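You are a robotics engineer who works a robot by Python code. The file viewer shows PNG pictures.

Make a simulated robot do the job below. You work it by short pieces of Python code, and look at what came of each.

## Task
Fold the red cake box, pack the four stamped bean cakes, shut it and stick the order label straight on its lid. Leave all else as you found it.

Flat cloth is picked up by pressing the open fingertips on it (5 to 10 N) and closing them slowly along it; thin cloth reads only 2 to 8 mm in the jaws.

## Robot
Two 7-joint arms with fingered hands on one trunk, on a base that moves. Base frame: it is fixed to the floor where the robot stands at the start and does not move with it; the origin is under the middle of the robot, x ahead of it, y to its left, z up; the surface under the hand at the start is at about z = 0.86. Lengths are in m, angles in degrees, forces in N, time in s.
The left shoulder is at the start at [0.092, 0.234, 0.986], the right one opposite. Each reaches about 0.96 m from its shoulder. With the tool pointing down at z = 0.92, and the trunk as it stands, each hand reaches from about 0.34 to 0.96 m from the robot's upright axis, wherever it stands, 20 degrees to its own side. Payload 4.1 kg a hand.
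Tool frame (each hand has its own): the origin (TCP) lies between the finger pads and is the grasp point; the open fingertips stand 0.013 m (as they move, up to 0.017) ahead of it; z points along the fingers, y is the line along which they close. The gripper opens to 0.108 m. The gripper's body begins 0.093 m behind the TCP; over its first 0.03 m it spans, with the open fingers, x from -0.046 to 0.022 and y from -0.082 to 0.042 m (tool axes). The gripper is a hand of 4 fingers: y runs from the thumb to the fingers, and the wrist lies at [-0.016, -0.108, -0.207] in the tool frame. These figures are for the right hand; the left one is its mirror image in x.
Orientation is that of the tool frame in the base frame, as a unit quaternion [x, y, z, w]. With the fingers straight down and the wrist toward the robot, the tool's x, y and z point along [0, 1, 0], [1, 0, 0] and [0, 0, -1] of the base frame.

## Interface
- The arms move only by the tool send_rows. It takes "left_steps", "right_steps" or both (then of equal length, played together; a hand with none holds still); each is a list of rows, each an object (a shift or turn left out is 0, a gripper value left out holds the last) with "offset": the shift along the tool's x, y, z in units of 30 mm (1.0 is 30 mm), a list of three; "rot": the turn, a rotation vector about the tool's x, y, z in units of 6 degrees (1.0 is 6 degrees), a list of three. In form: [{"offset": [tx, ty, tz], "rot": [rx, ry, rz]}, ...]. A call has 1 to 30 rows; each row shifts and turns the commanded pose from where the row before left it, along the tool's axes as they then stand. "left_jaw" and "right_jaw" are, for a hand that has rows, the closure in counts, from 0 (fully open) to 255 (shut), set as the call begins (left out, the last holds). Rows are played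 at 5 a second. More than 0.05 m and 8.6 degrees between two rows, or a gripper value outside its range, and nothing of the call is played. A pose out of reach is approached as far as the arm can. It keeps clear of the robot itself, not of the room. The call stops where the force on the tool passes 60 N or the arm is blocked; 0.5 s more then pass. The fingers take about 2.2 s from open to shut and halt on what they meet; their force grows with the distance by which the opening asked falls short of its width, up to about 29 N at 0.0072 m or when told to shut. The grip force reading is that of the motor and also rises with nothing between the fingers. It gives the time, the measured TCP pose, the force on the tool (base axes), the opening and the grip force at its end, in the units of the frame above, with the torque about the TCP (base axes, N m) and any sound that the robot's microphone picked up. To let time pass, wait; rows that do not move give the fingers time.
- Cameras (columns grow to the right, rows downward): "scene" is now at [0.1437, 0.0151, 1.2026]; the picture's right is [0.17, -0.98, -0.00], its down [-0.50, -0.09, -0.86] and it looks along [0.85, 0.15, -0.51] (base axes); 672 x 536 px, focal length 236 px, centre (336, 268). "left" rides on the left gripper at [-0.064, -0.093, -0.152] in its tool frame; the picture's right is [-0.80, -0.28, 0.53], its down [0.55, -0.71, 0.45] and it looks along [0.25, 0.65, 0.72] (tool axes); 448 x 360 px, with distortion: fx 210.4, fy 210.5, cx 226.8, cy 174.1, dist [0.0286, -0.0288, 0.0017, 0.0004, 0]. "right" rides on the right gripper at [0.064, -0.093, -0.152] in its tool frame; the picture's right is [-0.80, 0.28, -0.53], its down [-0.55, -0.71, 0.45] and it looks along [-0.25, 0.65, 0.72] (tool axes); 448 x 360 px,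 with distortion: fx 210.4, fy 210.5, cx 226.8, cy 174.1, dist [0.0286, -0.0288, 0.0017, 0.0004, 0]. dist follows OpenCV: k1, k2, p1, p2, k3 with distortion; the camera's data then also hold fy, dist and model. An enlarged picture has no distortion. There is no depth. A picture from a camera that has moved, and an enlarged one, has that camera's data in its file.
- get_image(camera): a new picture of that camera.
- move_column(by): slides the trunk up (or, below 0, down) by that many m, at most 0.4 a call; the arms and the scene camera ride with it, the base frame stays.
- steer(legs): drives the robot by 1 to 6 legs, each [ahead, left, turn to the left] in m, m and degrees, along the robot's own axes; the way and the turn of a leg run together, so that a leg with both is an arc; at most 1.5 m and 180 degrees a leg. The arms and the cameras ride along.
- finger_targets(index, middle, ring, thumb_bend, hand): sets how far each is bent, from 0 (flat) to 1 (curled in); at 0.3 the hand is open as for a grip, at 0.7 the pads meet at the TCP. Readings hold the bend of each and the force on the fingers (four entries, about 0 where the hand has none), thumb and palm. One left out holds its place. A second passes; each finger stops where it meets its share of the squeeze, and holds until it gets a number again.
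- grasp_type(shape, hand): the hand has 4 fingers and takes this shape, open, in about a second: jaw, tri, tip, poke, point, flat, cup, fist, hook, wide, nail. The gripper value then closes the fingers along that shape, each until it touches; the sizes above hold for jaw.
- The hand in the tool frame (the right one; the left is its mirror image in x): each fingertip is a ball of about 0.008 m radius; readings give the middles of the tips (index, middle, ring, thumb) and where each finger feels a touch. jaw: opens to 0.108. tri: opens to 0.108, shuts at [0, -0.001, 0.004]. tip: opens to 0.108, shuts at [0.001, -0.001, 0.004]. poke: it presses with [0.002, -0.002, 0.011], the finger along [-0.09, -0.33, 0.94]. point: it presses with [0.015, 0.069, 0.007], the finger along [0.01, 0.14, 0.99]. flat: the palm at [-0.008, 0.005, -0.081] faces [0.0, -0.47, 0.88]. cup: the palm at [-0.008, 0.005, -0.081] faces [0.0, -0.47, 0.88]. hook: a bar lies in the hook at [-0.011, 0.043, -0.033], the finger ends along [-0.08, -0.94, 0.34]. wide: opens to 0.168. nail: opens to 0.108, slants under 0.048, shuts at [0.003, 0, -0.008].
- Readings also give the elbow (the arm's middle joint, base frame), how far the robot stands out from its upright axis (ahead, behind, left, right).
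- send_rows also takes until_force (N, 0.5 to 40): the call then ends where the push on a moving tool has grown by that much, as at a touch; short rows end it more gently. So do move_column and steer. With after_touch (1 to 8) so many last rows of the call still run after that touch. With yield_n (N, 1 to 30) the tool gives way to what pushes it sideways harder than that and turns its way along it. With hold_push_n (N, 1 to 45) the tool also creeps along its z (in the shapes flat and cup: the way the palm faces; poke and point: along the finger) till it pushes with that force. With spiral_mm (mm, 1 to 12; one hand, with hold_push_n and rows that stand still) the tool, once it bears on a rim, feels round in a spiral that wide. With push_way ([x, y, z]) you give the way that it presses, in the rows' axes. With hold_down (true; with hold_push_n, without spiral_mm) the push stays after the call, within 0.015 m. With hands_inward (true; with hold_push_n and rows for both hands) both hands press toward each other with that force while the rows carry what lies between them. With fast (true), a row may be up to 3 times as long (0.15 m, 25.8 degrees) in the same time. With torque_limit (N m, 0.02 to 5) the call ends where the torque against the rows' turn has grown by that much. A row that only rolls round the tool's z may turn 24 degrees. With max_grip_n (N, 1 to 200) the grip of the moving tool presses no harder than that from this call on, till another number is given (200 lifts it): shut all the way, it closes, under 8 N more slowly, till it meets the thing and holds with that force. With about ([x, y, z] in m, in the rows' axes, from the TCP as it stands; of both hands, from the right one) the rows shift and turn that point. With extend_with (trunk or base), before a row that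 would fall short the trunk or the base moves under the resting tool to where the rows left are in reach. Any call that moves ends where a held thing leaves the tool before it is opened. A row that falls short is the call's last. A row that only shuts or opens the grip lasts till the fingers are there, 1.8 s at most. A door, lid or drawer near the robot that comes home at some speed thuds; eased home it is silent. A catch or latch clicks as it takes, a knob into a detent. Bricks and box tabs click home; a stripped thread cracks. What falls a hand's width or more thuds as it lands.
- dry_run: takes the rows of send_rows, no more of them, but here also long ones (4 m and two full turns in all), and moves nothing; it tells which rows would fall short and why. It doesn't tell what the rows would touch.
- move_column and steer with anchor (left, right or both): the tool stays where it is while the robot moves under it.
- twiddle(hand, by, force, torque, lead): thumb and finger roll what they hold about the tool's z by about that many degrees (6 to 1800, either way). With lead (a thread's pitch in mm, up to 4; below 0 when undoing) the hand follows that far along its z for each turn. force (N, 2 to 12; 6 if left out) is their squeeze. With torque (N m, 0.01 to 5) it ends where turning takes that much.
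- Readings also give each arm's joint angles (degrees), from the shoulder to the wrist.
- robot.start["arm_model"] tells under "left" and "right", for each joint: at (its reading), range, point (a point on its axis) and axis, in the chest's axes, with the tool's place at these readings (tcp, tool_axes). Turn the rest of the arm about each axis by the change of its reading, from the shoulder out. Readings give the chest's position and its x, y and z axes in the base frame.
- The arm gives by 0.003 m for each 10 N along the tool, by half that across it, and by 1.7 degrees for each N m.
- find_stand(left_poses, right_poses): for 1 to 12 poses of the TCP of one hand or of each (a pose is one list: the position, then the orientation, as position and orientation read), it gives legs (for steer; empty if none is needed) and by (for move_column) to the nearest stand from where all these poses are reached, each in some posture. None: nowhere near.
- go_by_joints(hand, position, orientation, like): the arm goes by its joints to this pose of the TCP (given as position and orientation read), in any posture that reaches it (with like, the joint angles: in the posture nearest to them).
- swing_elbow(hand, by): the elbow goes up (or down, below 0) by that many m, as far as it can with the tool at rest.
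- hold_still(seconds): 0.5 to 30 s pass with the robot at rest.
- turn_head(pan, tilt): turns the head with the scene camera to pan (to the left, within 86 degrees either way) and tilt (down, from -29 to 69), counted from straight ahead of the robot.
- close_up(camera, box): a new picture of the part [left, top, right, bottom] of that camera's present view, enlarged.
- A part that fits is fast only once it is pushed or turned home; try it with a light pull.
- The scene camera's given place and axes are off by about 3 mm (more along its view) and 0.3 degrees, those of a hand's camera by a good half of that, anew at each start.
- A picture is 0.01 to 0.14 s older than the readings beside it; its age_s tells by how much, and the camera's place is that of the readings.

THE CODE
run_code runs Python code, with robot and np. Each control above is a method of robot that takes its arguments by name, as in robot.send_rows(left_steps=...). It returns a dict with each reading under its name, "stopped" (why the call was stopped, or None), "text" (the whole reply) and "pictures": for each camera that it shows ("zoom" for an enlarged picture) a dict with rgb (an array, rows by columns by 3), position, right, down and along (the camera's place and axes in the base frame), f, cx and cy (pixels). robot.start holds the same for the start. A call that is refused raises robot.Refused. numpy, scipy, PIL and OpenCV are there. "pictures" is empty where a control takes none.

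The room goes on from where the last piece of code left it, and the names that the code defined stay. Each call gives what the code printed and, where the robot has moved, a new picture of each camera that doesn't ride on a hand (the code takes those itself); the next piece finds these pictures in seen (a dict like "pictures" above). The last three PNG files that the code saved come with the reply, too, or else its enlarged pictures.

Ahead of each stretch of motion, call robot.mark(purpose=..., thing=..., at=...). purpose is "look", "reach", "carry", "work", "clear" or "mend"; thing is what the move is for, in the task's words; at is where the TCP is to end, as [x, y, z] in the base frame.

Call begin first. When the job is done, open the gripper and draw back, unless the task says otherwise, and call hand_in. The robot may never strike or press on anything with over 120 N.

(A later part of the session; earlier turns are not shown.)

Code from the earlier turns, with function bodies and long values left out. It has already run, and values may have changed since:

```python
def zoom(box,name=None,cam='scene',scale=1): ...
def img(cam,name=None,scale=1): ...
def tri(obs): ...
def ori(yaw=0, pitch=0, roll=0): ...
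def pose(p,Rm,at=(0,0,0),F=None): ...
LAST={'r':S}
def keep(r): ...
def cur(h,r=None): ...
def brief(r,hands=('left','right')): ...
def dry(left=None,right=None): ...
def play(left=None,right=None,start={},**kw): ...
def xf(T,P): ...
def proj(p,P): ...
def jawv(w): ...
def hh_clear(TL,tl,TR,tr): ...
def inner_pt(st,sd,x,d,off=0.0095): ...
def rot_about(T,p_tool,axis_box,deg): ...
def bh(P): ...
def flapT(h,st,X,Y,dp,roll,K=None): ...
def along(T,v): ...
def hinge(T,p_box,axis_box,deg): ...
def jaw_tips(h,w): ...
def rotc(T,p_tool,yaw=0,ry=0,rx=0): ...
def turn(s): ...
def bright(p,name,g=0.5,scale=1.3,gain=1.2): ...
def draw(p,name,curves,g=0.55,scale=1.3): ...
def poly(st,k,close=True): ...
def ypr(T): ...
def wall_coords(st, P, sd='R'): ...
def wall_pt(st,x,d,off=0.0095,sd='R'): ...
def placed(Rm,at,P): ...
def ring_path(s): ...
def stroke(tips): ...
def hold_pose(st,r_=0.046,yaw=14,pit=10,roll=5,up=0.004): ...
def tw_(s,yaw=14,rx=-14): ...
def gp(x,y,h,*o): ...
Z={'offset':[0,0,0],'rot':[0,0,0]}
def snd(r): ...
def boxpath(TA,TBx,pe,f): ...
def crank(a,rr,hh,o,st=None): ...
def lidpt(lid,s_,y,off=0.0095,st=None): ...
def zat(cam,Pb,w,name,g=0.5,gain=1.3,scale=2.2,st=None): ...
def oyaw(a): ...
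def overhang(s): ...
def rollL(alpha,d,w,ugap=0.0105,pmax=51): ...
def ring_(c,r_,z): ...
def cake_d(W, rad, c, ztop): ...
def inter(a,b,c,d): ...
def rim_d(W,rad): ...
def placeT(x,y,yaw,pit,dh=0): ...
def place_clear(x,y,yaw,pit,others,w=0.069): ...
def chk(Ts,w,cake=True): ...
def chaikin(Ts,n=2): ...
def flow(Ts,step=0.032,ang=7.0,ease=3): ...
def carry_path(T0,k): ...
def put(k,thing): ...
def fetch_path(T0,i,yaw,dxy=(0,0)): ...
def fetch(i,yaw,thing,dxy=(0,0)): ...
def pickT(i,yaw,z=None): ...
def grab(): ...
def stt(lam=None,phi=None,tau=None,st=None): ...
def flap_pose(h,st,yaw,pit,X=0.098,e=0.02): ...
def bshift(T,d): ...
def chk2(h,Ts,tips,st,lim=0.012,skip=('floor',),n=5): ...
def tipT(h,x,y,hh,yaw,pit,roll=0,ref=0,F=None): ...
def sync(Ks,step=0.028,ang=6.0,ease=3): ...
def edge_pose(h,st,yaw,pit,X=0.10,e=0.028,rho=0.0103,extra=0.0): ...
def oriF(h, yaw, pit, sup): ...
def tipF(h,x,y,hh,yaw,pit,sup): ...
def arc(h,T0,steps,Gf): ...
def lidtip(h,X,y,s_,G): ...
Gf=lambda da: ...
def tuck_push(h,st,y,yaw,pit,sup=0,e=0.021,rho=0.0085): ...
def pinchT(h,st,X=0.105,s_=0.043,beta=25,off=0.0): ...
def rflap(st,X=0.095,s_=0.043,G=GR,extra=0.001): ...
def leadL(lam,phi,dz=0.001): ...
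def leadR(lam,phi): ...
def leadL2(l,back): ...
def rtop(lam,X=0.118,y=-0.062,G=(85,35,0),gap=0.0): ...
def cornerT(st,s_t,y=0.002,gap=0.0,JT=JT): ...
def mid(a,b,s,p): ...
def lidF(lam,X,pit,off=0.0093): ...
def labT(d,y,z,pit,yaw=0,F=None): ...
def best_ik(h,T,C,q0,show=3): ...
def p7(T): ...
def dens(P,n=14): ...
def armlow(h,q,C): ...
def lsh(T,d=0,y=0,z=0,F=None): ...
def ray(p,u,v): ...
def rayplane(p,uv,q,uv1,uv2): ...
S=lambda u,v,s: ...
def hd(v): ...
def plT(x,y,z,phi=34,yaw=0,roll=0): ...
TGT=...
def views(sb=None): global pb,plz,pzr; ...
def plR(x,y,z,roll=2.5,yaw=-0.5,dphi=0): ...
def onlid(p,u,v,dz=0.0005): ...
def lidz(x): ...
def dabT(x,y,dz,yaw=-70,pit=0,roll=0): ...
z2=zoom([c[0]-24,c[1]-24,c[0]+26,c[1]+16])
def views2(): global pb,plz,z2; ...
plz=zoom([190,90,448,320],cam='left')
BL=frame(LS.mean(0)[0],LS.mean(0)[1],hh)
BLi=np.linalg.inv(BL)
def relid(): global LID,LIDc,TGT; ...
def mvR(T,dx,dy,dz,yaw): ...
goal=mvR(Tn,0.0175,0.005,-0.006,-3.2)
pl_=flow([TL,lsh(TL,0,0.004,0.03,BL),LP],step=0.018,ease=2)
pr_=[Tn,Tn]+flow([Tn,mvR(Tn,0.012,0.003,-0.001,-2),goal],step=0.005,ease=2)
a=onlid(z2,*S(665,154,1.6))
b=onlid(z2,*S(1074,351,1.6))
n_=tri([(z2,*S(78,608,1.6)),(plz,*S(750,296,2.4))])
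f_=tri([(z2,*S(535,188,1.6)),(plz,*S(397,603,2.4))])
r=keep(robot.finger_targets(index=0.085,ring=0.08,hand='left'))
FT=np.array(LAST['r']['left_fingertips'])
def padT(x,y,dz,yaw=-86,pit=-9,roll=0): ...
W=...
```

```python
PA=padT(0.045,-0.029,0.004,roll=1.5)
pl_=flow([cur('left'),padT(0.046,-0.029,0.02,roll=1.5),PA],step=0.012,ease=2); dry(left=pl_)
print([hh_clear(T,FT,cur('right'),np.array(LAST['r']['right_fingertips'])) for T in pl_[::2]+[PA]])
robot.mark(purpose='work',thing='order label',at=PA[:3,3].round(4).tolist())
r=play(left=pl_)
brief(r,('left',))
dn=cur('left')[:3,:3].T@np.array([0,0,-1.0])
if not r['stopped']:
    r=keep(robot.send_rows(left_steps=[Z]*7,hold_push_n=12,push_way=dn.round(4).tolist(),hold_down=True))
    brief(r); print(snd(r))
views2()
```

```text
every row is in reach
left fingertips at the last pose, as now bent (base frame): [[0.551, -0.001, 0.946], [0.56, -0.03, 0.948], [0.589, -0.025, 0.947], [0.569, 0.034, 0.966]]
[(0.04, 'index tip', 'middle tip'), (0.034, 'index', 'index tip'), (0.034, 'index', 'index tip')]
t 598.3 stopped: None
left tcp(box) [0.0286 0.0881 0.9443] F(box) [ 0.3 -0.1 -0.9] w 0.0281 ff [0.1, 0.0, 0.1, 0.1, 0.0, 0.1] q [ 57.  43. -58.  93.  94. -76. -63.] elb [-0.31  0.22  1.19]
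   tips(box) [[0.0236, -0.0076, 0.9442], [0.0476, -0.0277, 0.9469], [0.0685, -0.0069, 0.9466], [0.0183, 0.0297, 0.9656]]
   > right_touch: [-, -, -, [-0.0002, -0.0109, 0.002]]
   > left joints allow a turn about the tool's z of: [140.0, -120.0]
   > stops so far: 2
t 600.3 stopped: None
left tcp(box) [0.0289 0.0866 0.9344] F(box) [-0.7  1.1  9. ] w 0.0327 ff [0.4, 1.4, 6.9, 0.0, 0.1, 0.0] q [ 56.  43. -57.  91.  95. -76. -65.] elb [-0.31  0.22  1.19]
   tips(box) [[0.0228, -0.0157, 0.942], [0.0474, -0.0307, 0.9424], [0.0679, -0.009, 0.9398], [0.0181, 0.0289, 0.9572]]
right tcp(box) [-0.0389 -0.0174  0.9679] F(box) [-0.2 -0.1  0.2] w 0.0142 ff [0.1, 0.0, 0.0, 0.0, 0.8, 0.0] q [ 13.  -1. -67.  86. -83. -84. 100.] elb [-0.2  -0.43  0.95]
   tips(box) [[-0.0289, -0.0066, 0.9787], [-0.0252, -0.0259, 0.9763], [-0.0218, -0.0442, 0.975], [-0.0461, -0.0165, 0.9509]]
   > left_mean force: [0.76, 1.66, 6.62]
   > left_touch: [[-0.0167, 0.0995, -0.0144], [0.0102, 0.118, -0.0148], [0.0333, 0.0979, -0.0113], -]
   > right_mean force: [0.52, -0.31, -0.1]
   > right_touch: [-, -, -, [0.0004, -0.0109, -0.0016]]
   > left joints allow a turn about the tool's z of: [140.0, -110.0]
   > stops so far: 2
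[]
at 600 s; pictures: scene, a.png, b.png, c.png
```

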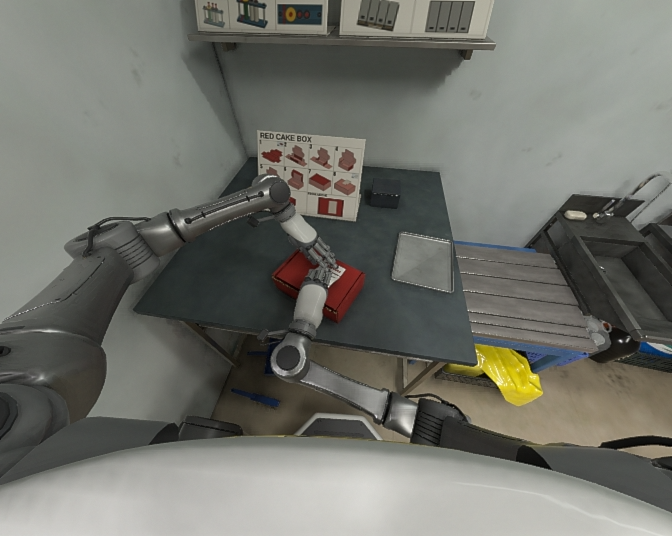

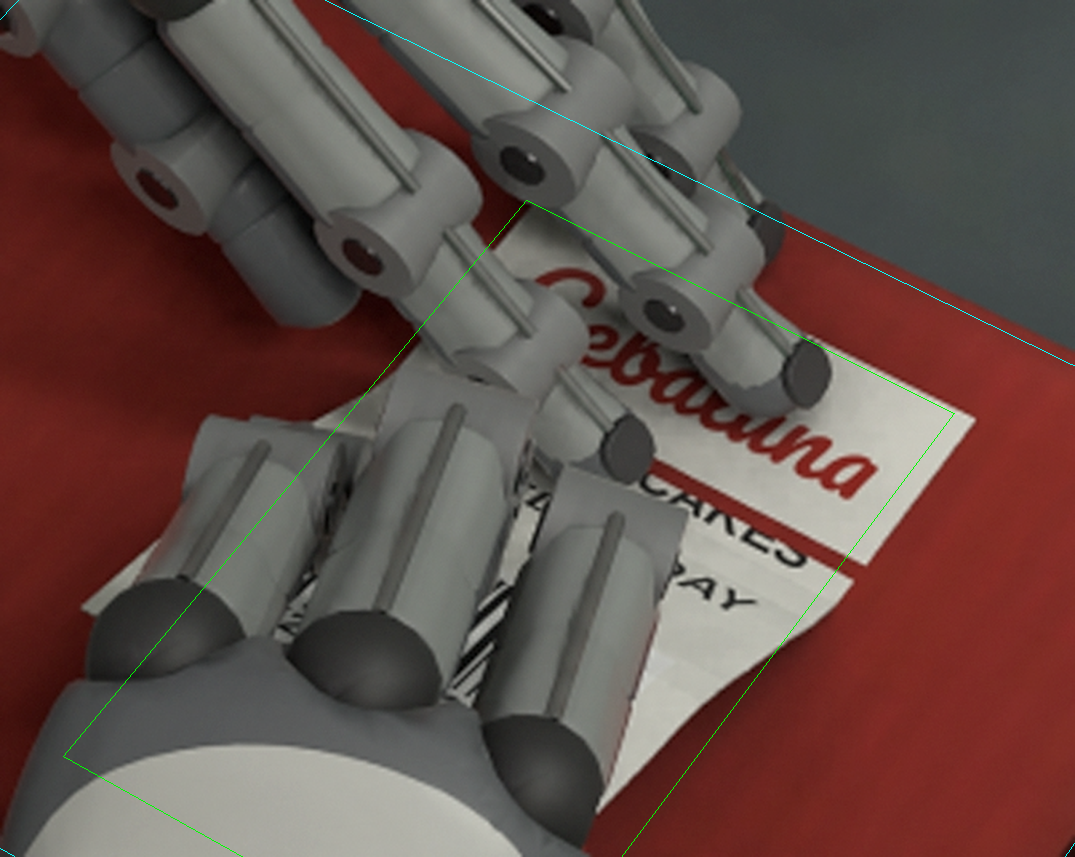

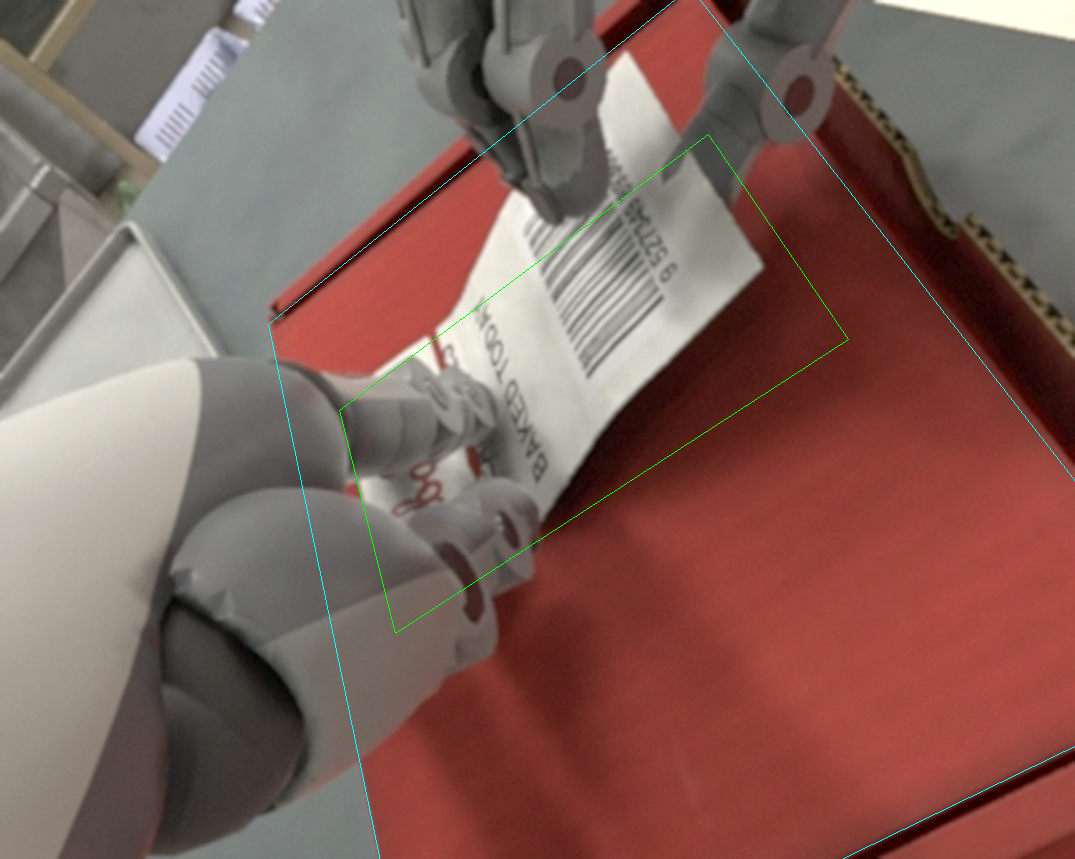

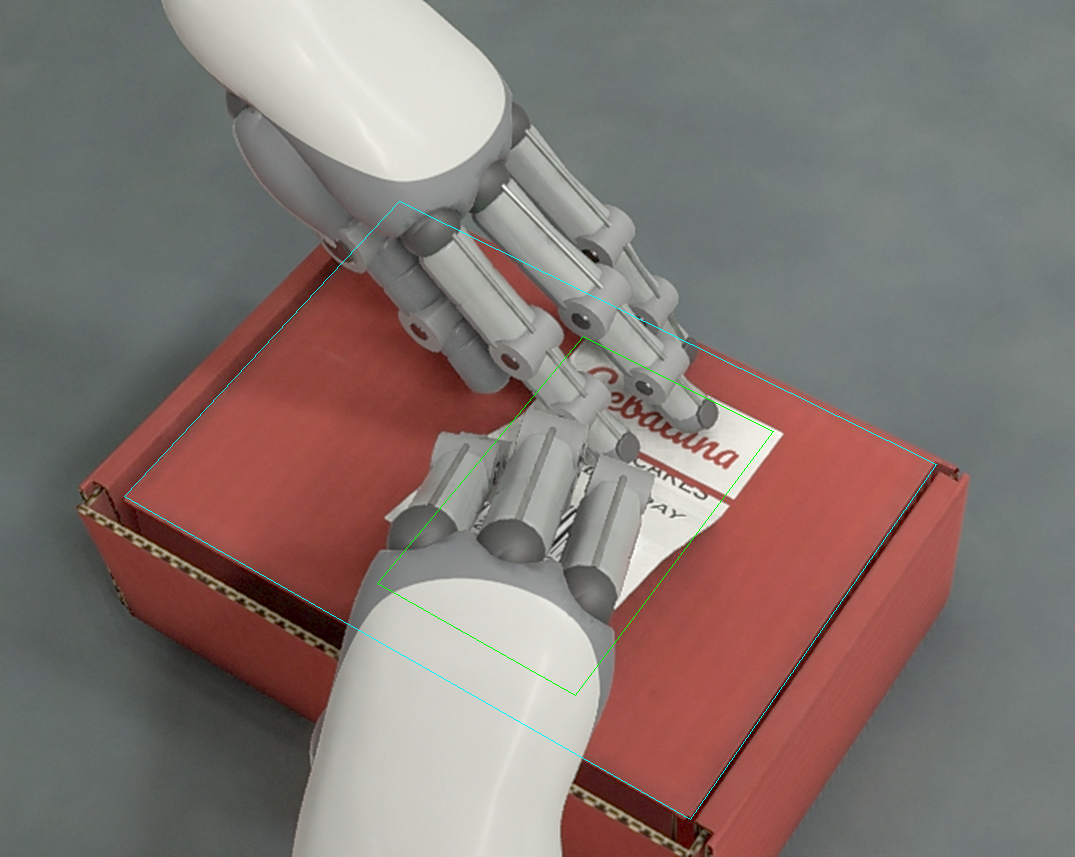

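```python
print(r['left_fingertips'],r['left_bend'],r['left_gripper_force'])
r=keep(robot.hold_still(seconds=0.5)); brief(r); print(r['left_fingertips'],r['left_bend'],r['left_gripper_force'])
ps=img('scene'); c=proj(ps,xf(BL,np.array([[0.025,-0.035,0.937]])))[0]; z4=zoom([c[0]-15,c[1]-12,c[0]+15,c[1]+12]); draw(z4,'a.png',[(TGT,(0,255,0))],g=0.9,scale=1.5)
pl=img('left'); c=proj(pl,xf(BL,np.array([[0.02,-0.02,0.937]])))[0]; z5=zoom([c[0]-40,c[1]-32,c[0]+40,c[1]+32],cam='left'); draw(z5,'b.png',[(TGT,(0,255,0))],g=0.8,scale=2.2)
pzr=zoom([165,190,265,270],cam='right'); draw(pzr,'c.png',[],g=0.6,scale=2.2)
```

```text
[[-0.0129, 0.0998, -0.0211], [0.0106, 0.1164, -0.0228], [0.0325, 0.0968, -0.0168], [-0.0139, 0.0534, -0.0304]] [0.02, 0.0, 0.07, 0.7] 4.0
t 600.8 stopped: None
left tcp(box) [0.0287 0.0866 0.9339] F(box) [-0.6  1.  10.9] w 0.0311 ff [1.9, 1.4, 6.7, 0.0, 0.0, 0.0] q [ 56.  43. -57.  91.  95. -76. -65.] elb [-0.31  0.22  1.19]
   tips(box) [[0.0236, -0.0138, 0.9395], [0.0469, -0.0308, 0.9424], [0.0683, -0.0102, 0.9405], [0.0177, 0.029, 0.9568]]
right tcp(box) [-0.039  -0.0173  0.9681] F(box) [-0.2 -0.4  0.4] w 0.0142 ff [0.0, 0.0, 0.1, 0.0, 0.7, 0.1] q [ 13.  -1. -67.  86. -83. -84. 100.] elb [-0.2  -0.43  0.95]
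   tips(box) [[-0.029, -0.0065, 0.9789], [-0.0253, -0.0258, 0.9765], [-0.0219, -0.0441, 0.9752], [-0.0462, -0.0164, 0.9511]]
   > left_mean force: [-0.17, 1.37, 9.31]
   > left_touch: [[-0.0128, 0.099, -0.014], [0.011, 0.117, -0.016], [0.0331, 0.0979, -0.0127], -]
   > right_mean force: [-0.08, 0.26, -0.1]
   > right_touch: [-, -, -, [-0.0001, -0.0118, -0.0002]]
   > stops so far: 2
[[-0.0116, 0.0983, -0.0185], [0.0106, 0.1164, -0.0228], [0.0333, 0.0978, -0.0177], [-0.0139, 0.0534, -0.0304]] [0.04, 0.0, 0.07, 0.7] 5.4
at 601 s; pictures: scene, a.png, b.png, c.png
```

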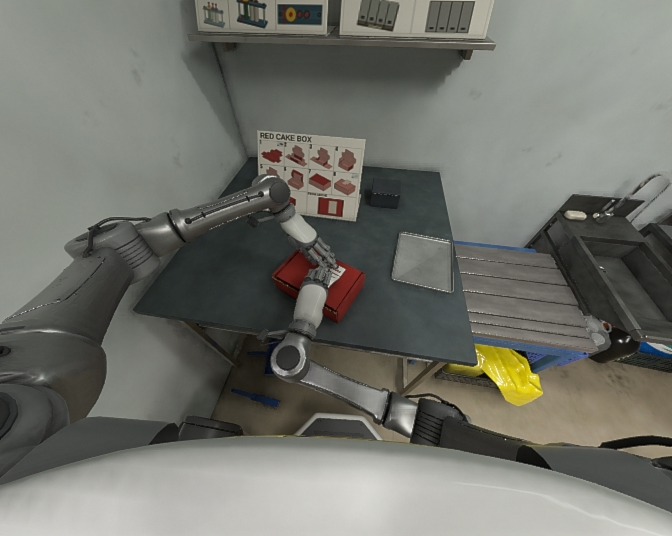

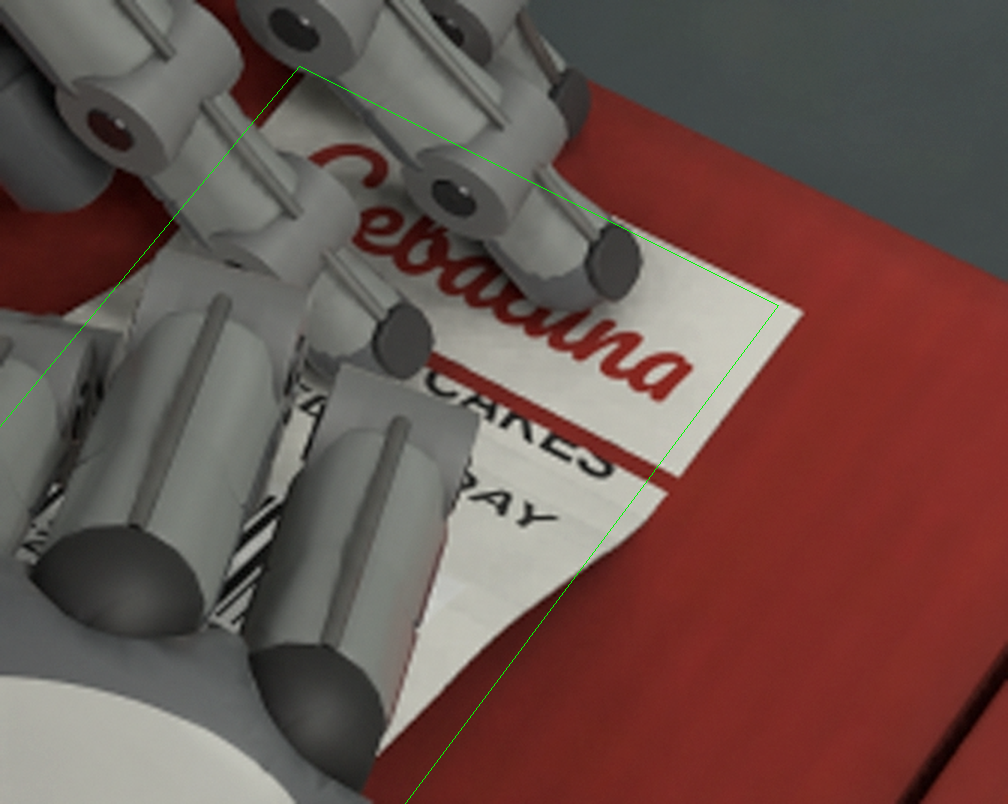

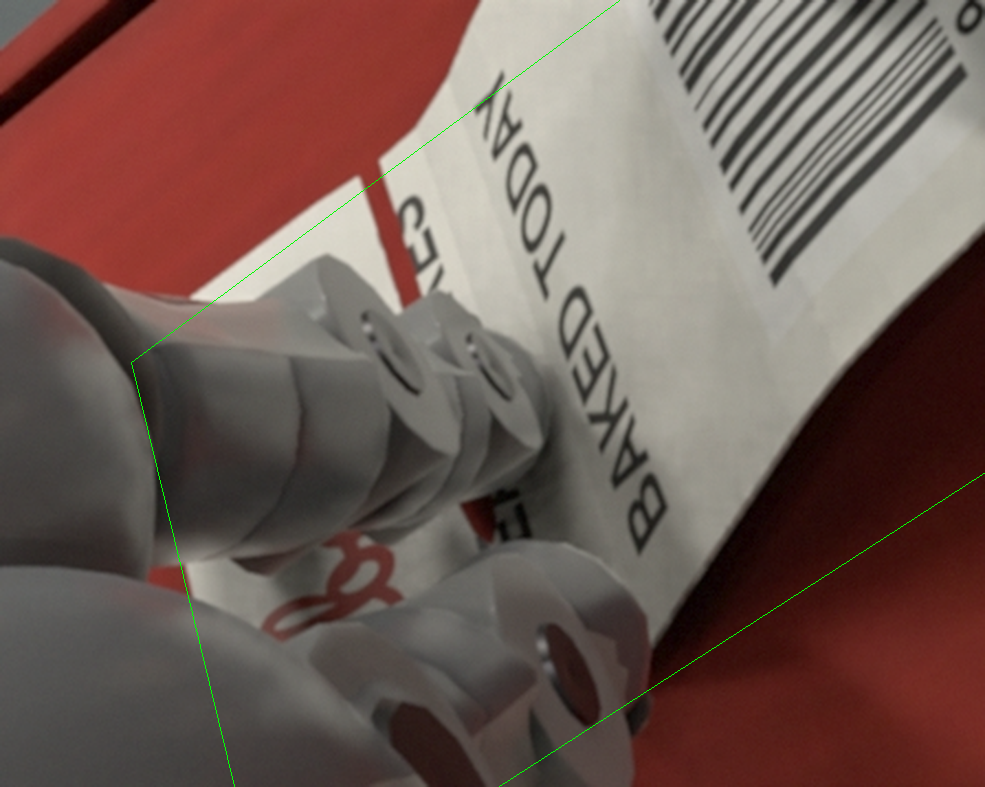

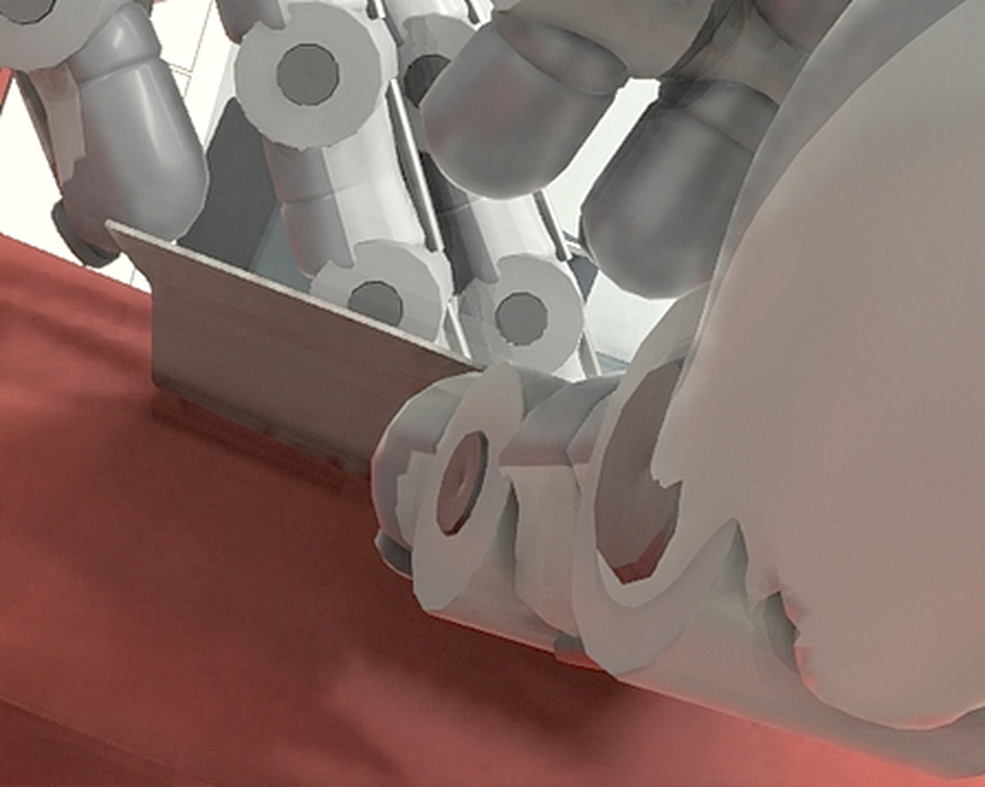

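```python
robot.mark(purpose='work',thing='order label',at=cur('left')[:3,3].round(4).tolist())
r=keep(robot.send_rows(left_steps=[Z]*7,hold_push_n=19,push_way=dn.round(4).tolist(),hold_down=True))
brief(r); print(snd(r),r['left_bend'])
views2()
```

```text
t 602.7 stopped: None
left tcp(box) [0.0297 0.0861 0.9307] F(box) [-1.7  6.  17. ] w 0.0318 ff [6.0, 3.1, 8.5, 0.0, 0.0, 0.0] q [ 55.  42. -56.  90.  96. -75. -67.] elb [-0.31  0.22  1.18]
   tips(box) [[0.0244, -0.015, 0.9401], [0.048, -0.0308, 0.9429], [0.0689, -0.0109, 0.9411], [0.0187, 0.029, 0.955]]
right tcp(box) [-0.0387 -0.0178  0.97  ] F(box) [-0.6 -1.  -0.1] w 0.0133 ff [0.0, 0.0, 0.0, 0.0, 0.5, 0.0] q [ 13.  -1. -67.  86. -83. -84. 100.] elb [-0.2  -0.43  0.95]
   tips(box) [[-0.0287, -0.007, 0.9808], [-0.025, -0.0264, 0.9784], [-0.0216, -0.0447, 0.9772], [-0.0451, -0.0164, 0.9544]]
   > left_mean force: [0.58, 4.35, 15.92]
   > left_touch: [[-0.0109, 0.1004, -0.016], [0.0111, 0.1168, -0.0165], [0.0327, 0.0988, -0.0144], -]
   > right_mean force: [-0.1, -0.54, -0.06]
   > right_touch: [-, -, -, [-0.0004, -0.0108, 0.0003]]
   > left joints allow a turn about the tool's z of: [140.0, -100.0]
   > stops so far: 2
[] [0.03, 0.0, 0.06, 0.7]
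at 603 s; pictures: scene, a.png, b.png, c.png
```

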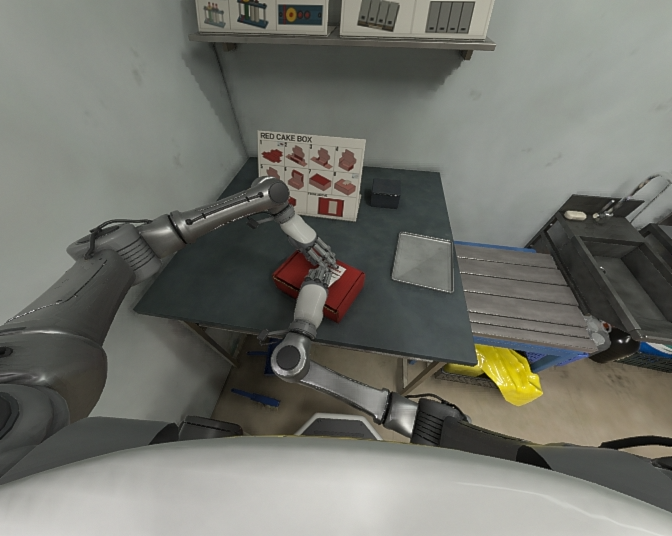

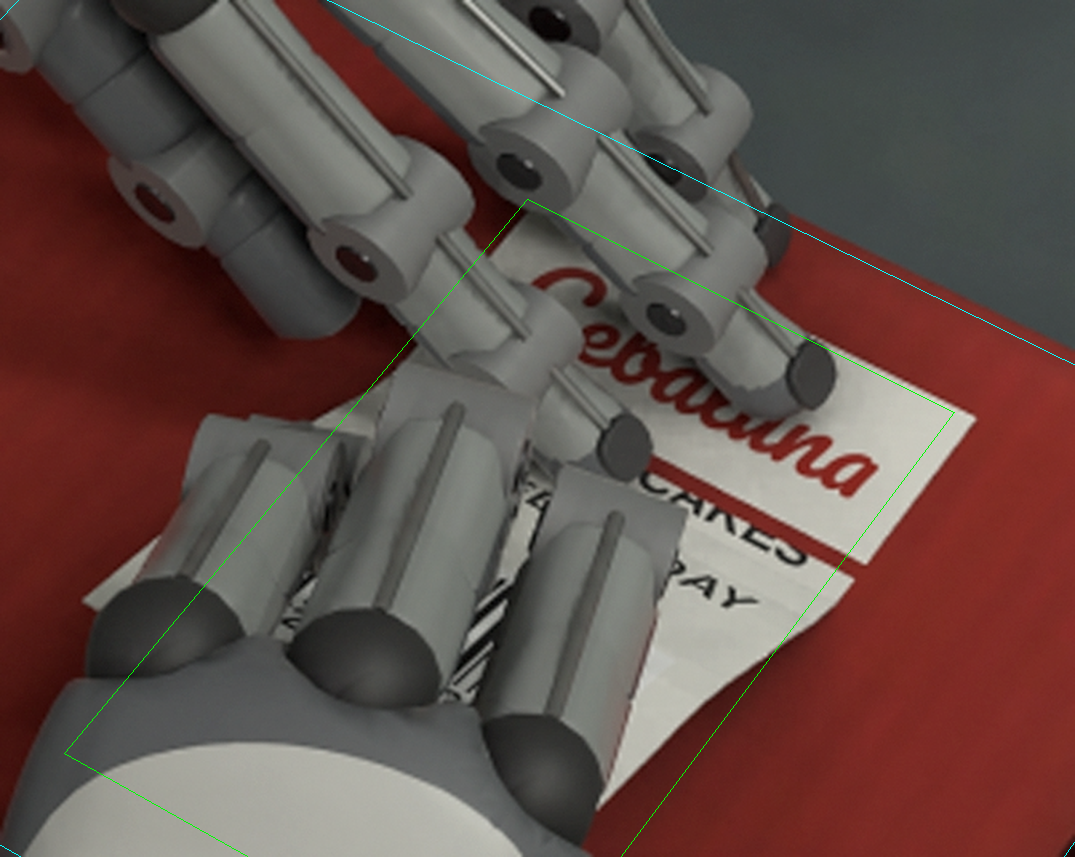

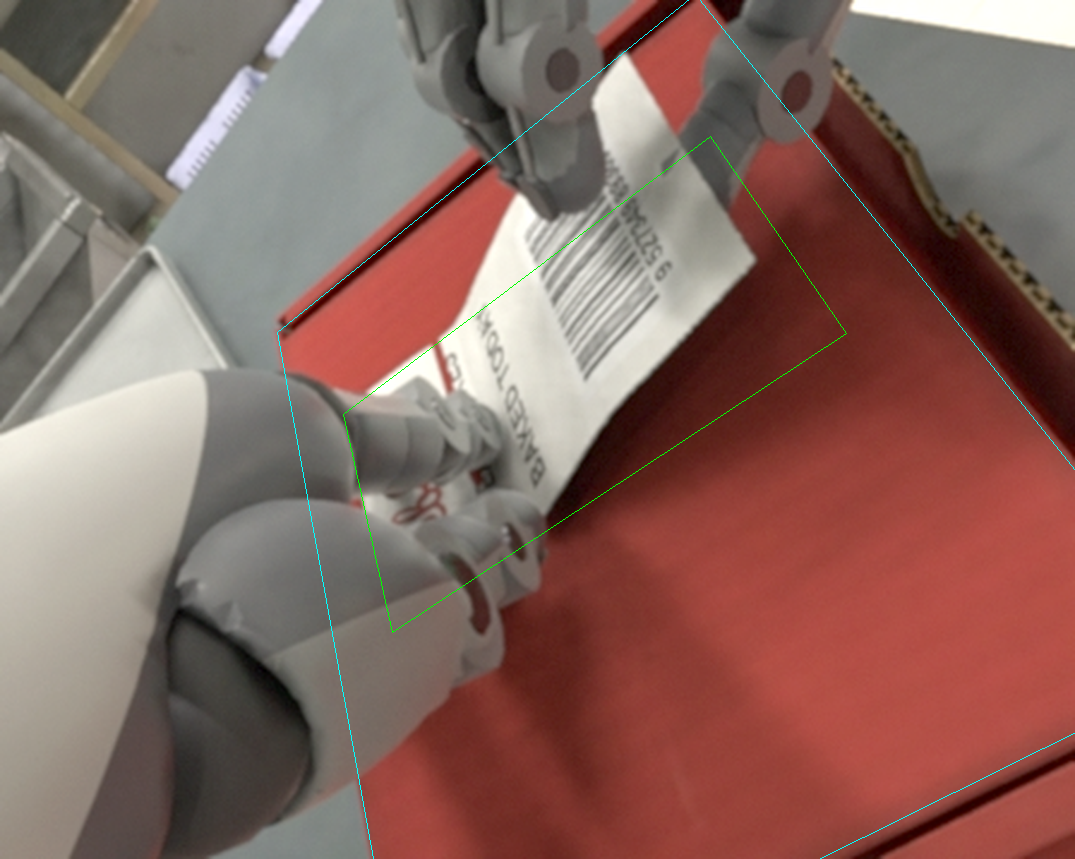

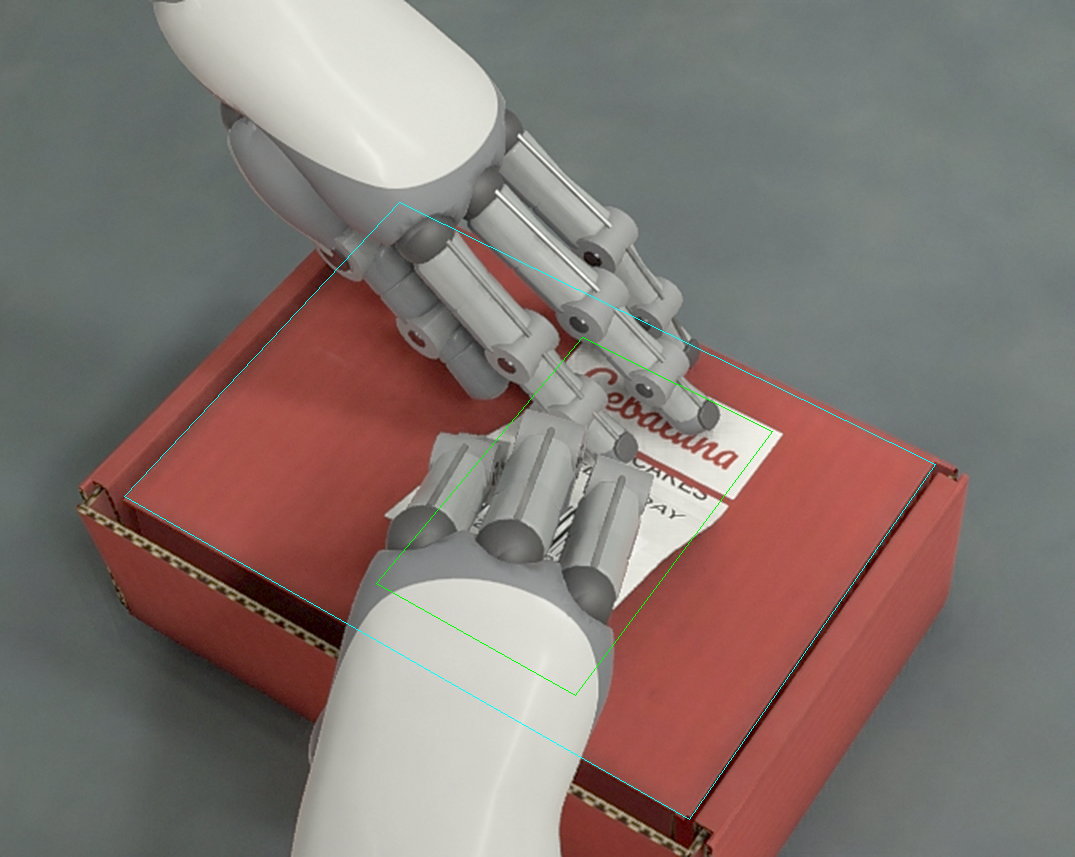

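```python
Tn=cur('right')
path=[lsh(Tn,-0.0025*i,0,min(0.003,0.0007*i),BL) for i in range(1,11)]
robot.mark(purpose='clear',thing='order label',at=path[-1][:3,3].round(4).tolist())
r=play(right=path,until_force=9)
brief(r); print(snd(r),r['left_bend'])
views2()
pzr=zoom([130,150,310,320],cam='right'); draw(pzr,'c.png',[],g=0.6,scale=2.2)
```

```text
t 604.6 stopped: stopped in row 7 (right hand): the force on the tool changed by as much as was asked; the commanded pose now lies on the row's line, as far along as the tool got
left tcp(box) [0.0279 0.0861 0.9301] F(box) [-2.8  2.6 17.4] w 0.0324 ff [6.5, 2.0, 9.4, 0.1, 0.1, 0.1] q [ 55.  42. -57.  90.  96. -75. -67.] elb [-0.31  0.22  1.19]
   tips(box) [[0.0211, -0.0165, 0.9408], [0.0456, -0.032, 0.9416], [0.0682, -0.0119, 0.9408], [0.0166, 0.0291, 0.9544]]
right tcp(box) [-0.0482 -0.0191  0.9708] F(box) [ 0.9 -0.4 -0.7] w 0.0149 ff [0.1, 0.1, 0.0, 0.1, 0.4, 0.1] q [ 13.  -1. -69.  86. -83. -85. 100.] elb [-0.2  -0.43  0.95]
   tips(box) [[-0.0382, -0.0083, 0.9817], [-0.0345, -0.0277, 0.9792], [-0.0312, -0.046, 0.9779], [-0.0554, -0.0179, 0.9549]]
   > left_touch: [[-0.0132, 0.0996, -0.0158], [0.0122, 0.1182, -0.018], [0.0336, 0.0983, -0.0146], -]
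   > right_touch: [-, -, -, [-0.0003, -0.0093, 0.0011]]
   > right joints allow a turn about the tool's z of: [10.0, -290.0]
   > stops so far: 2
   > stopped in row 7 (right hand): the force on the tool changed by as much as was asked; the commanded pose now lies on the row's line, as far along as the tool got
[] [0.02, 0.0, 0.06, 0.7]
at 605 s; pictures: scene, a.png, b.png, c.png
```

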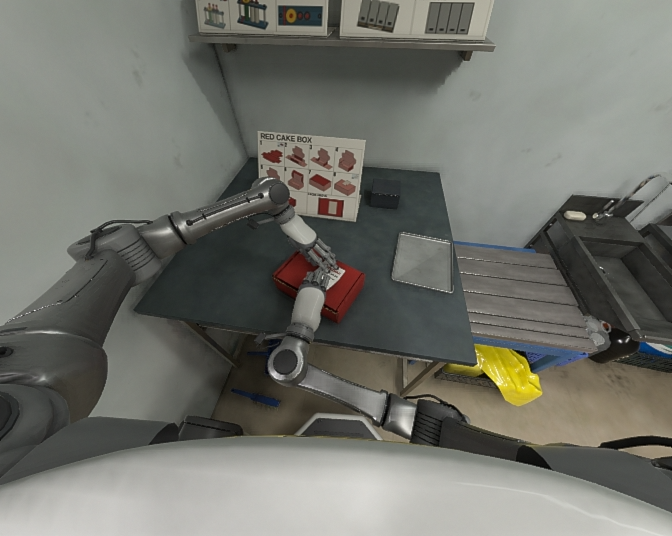

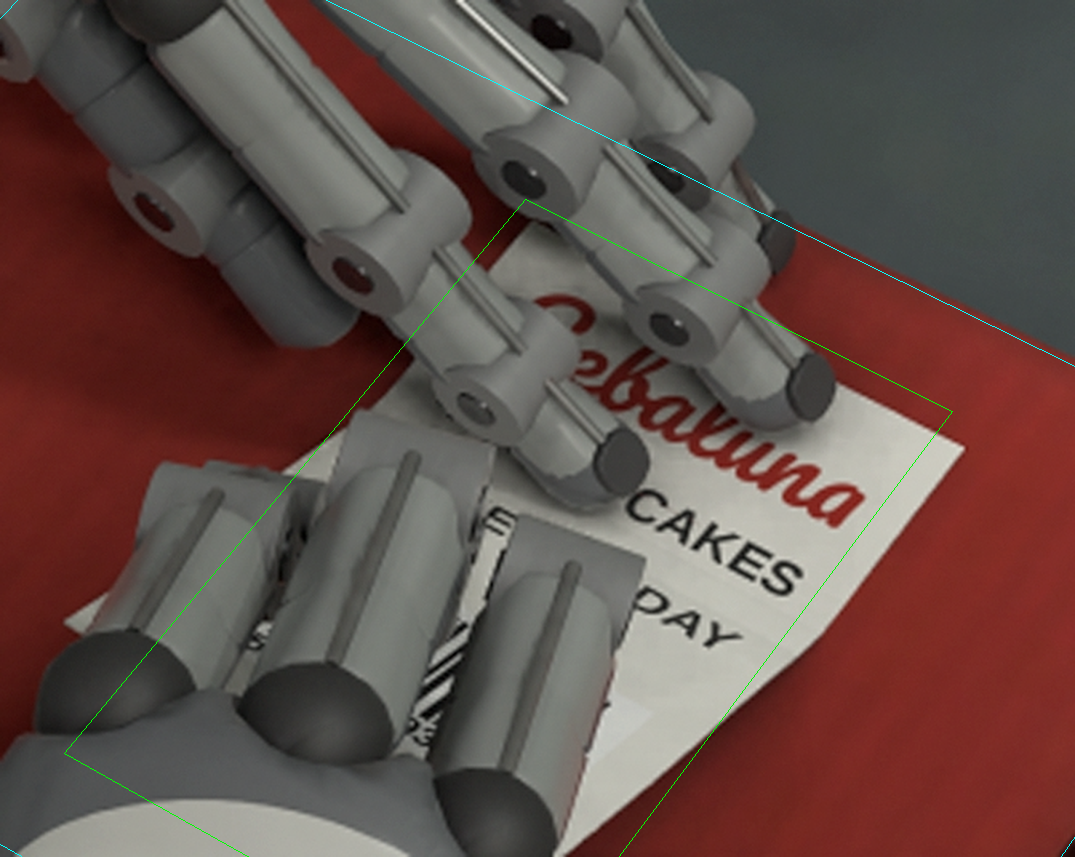

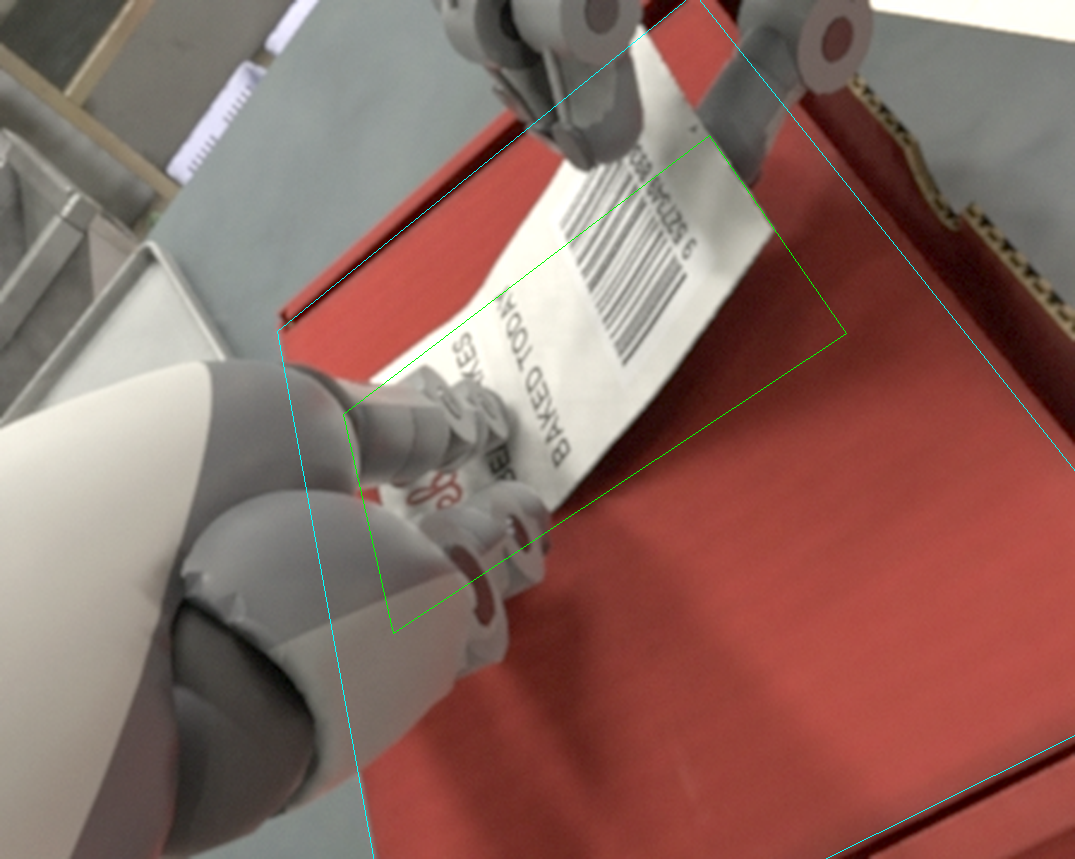

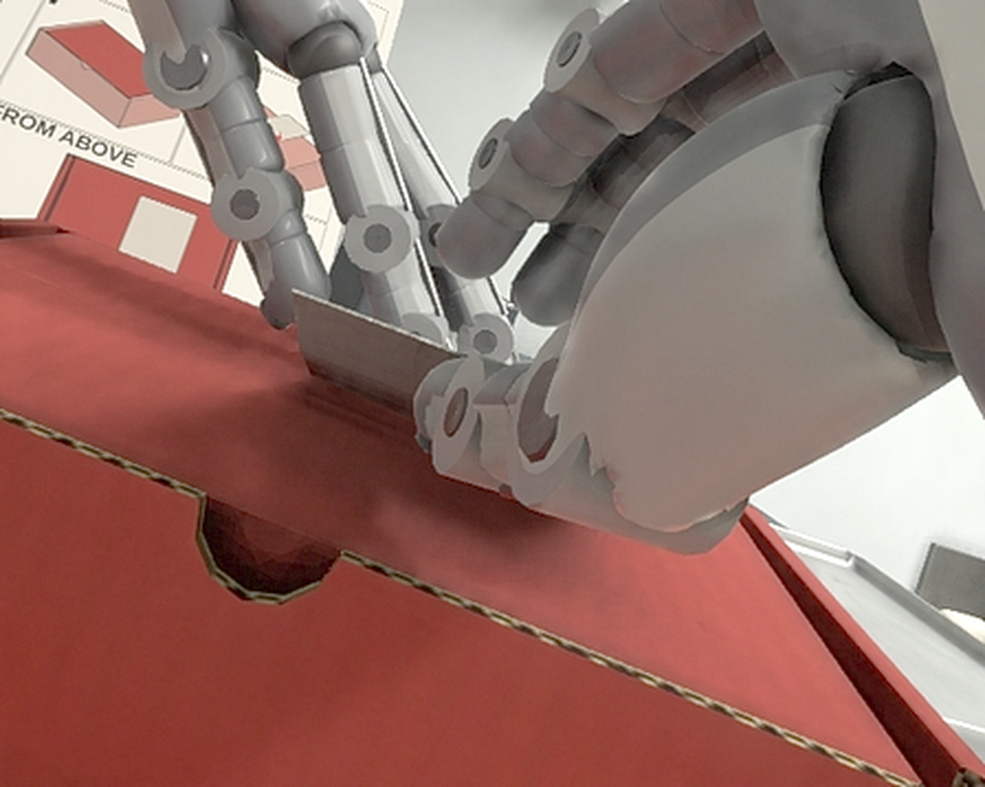

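```python
Tn=cur('right')
path=[lsh(Tn,-0.005*i,0.0004*i,0.0002*i,BL) for i in range(1,4)]
robot.mark(purpose='clear',thing='order label',at=path[-1][:3,3].round(4).tolist())
r=play(right=path,until_force=15)
brief(r); print(snd(r),r['left_bend'])
views2()
pzr=zoom([130,150,310,320],cam='right'); draw(pzr,'c.png',[],g=0.6,scale=2.2)
```

```text
t 606.8 stopped: None
left tcp(box) [0.0284 0.0862 0.9296] F(box) [-3.6  4.1 18.9] w 0.0324 ff [7.3, 2.4, 9.2, 0.0, 0.0, 0.0] q [ 55.  42. -56.  90.  96. -75. -67.] elb [-0.31  0.22  1.19]
   tips(box) [[0.0217, -0.0164, 0.9407], [0.0454, -0.0319, 0.9429], [0.0689, -0.0116, 0.9407], [0.0171, 0.0292, 0.9541]]
right tcp(box) [-0.0635 -0.017   0.9721] F(box) [ 0.  -0.6 -0.5] w 0.013 ff [0.1, 0.1, 0.1, 0.0, 0.1, 0.0] q [ 15.  -2. -72.  86. -81. -89.  99.] elb [-0.2  -0.42  0.95]
   tips(box) [[-0.0535, -0.0062, 0.9829], [-0.0499, -0.0255, 0.9805], [-0.0465, -0.0438, 0.9793], [-0.07, -0.0165, 0.9573]]
   > left_touch: [[-0.0132, 0.0997, -0.016], [0.0099, 0.117, -0.0174], [0.0342, 0.0987, -0.0149], -]
   > right joints allow a turn about the tool's z of: [10.0, -290.0]
   > stops so far: 2
[] [0.02, 0.0, 0.06, 0.7]
at 607 s; pictures: scene, a.png, b.png, c.png
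```

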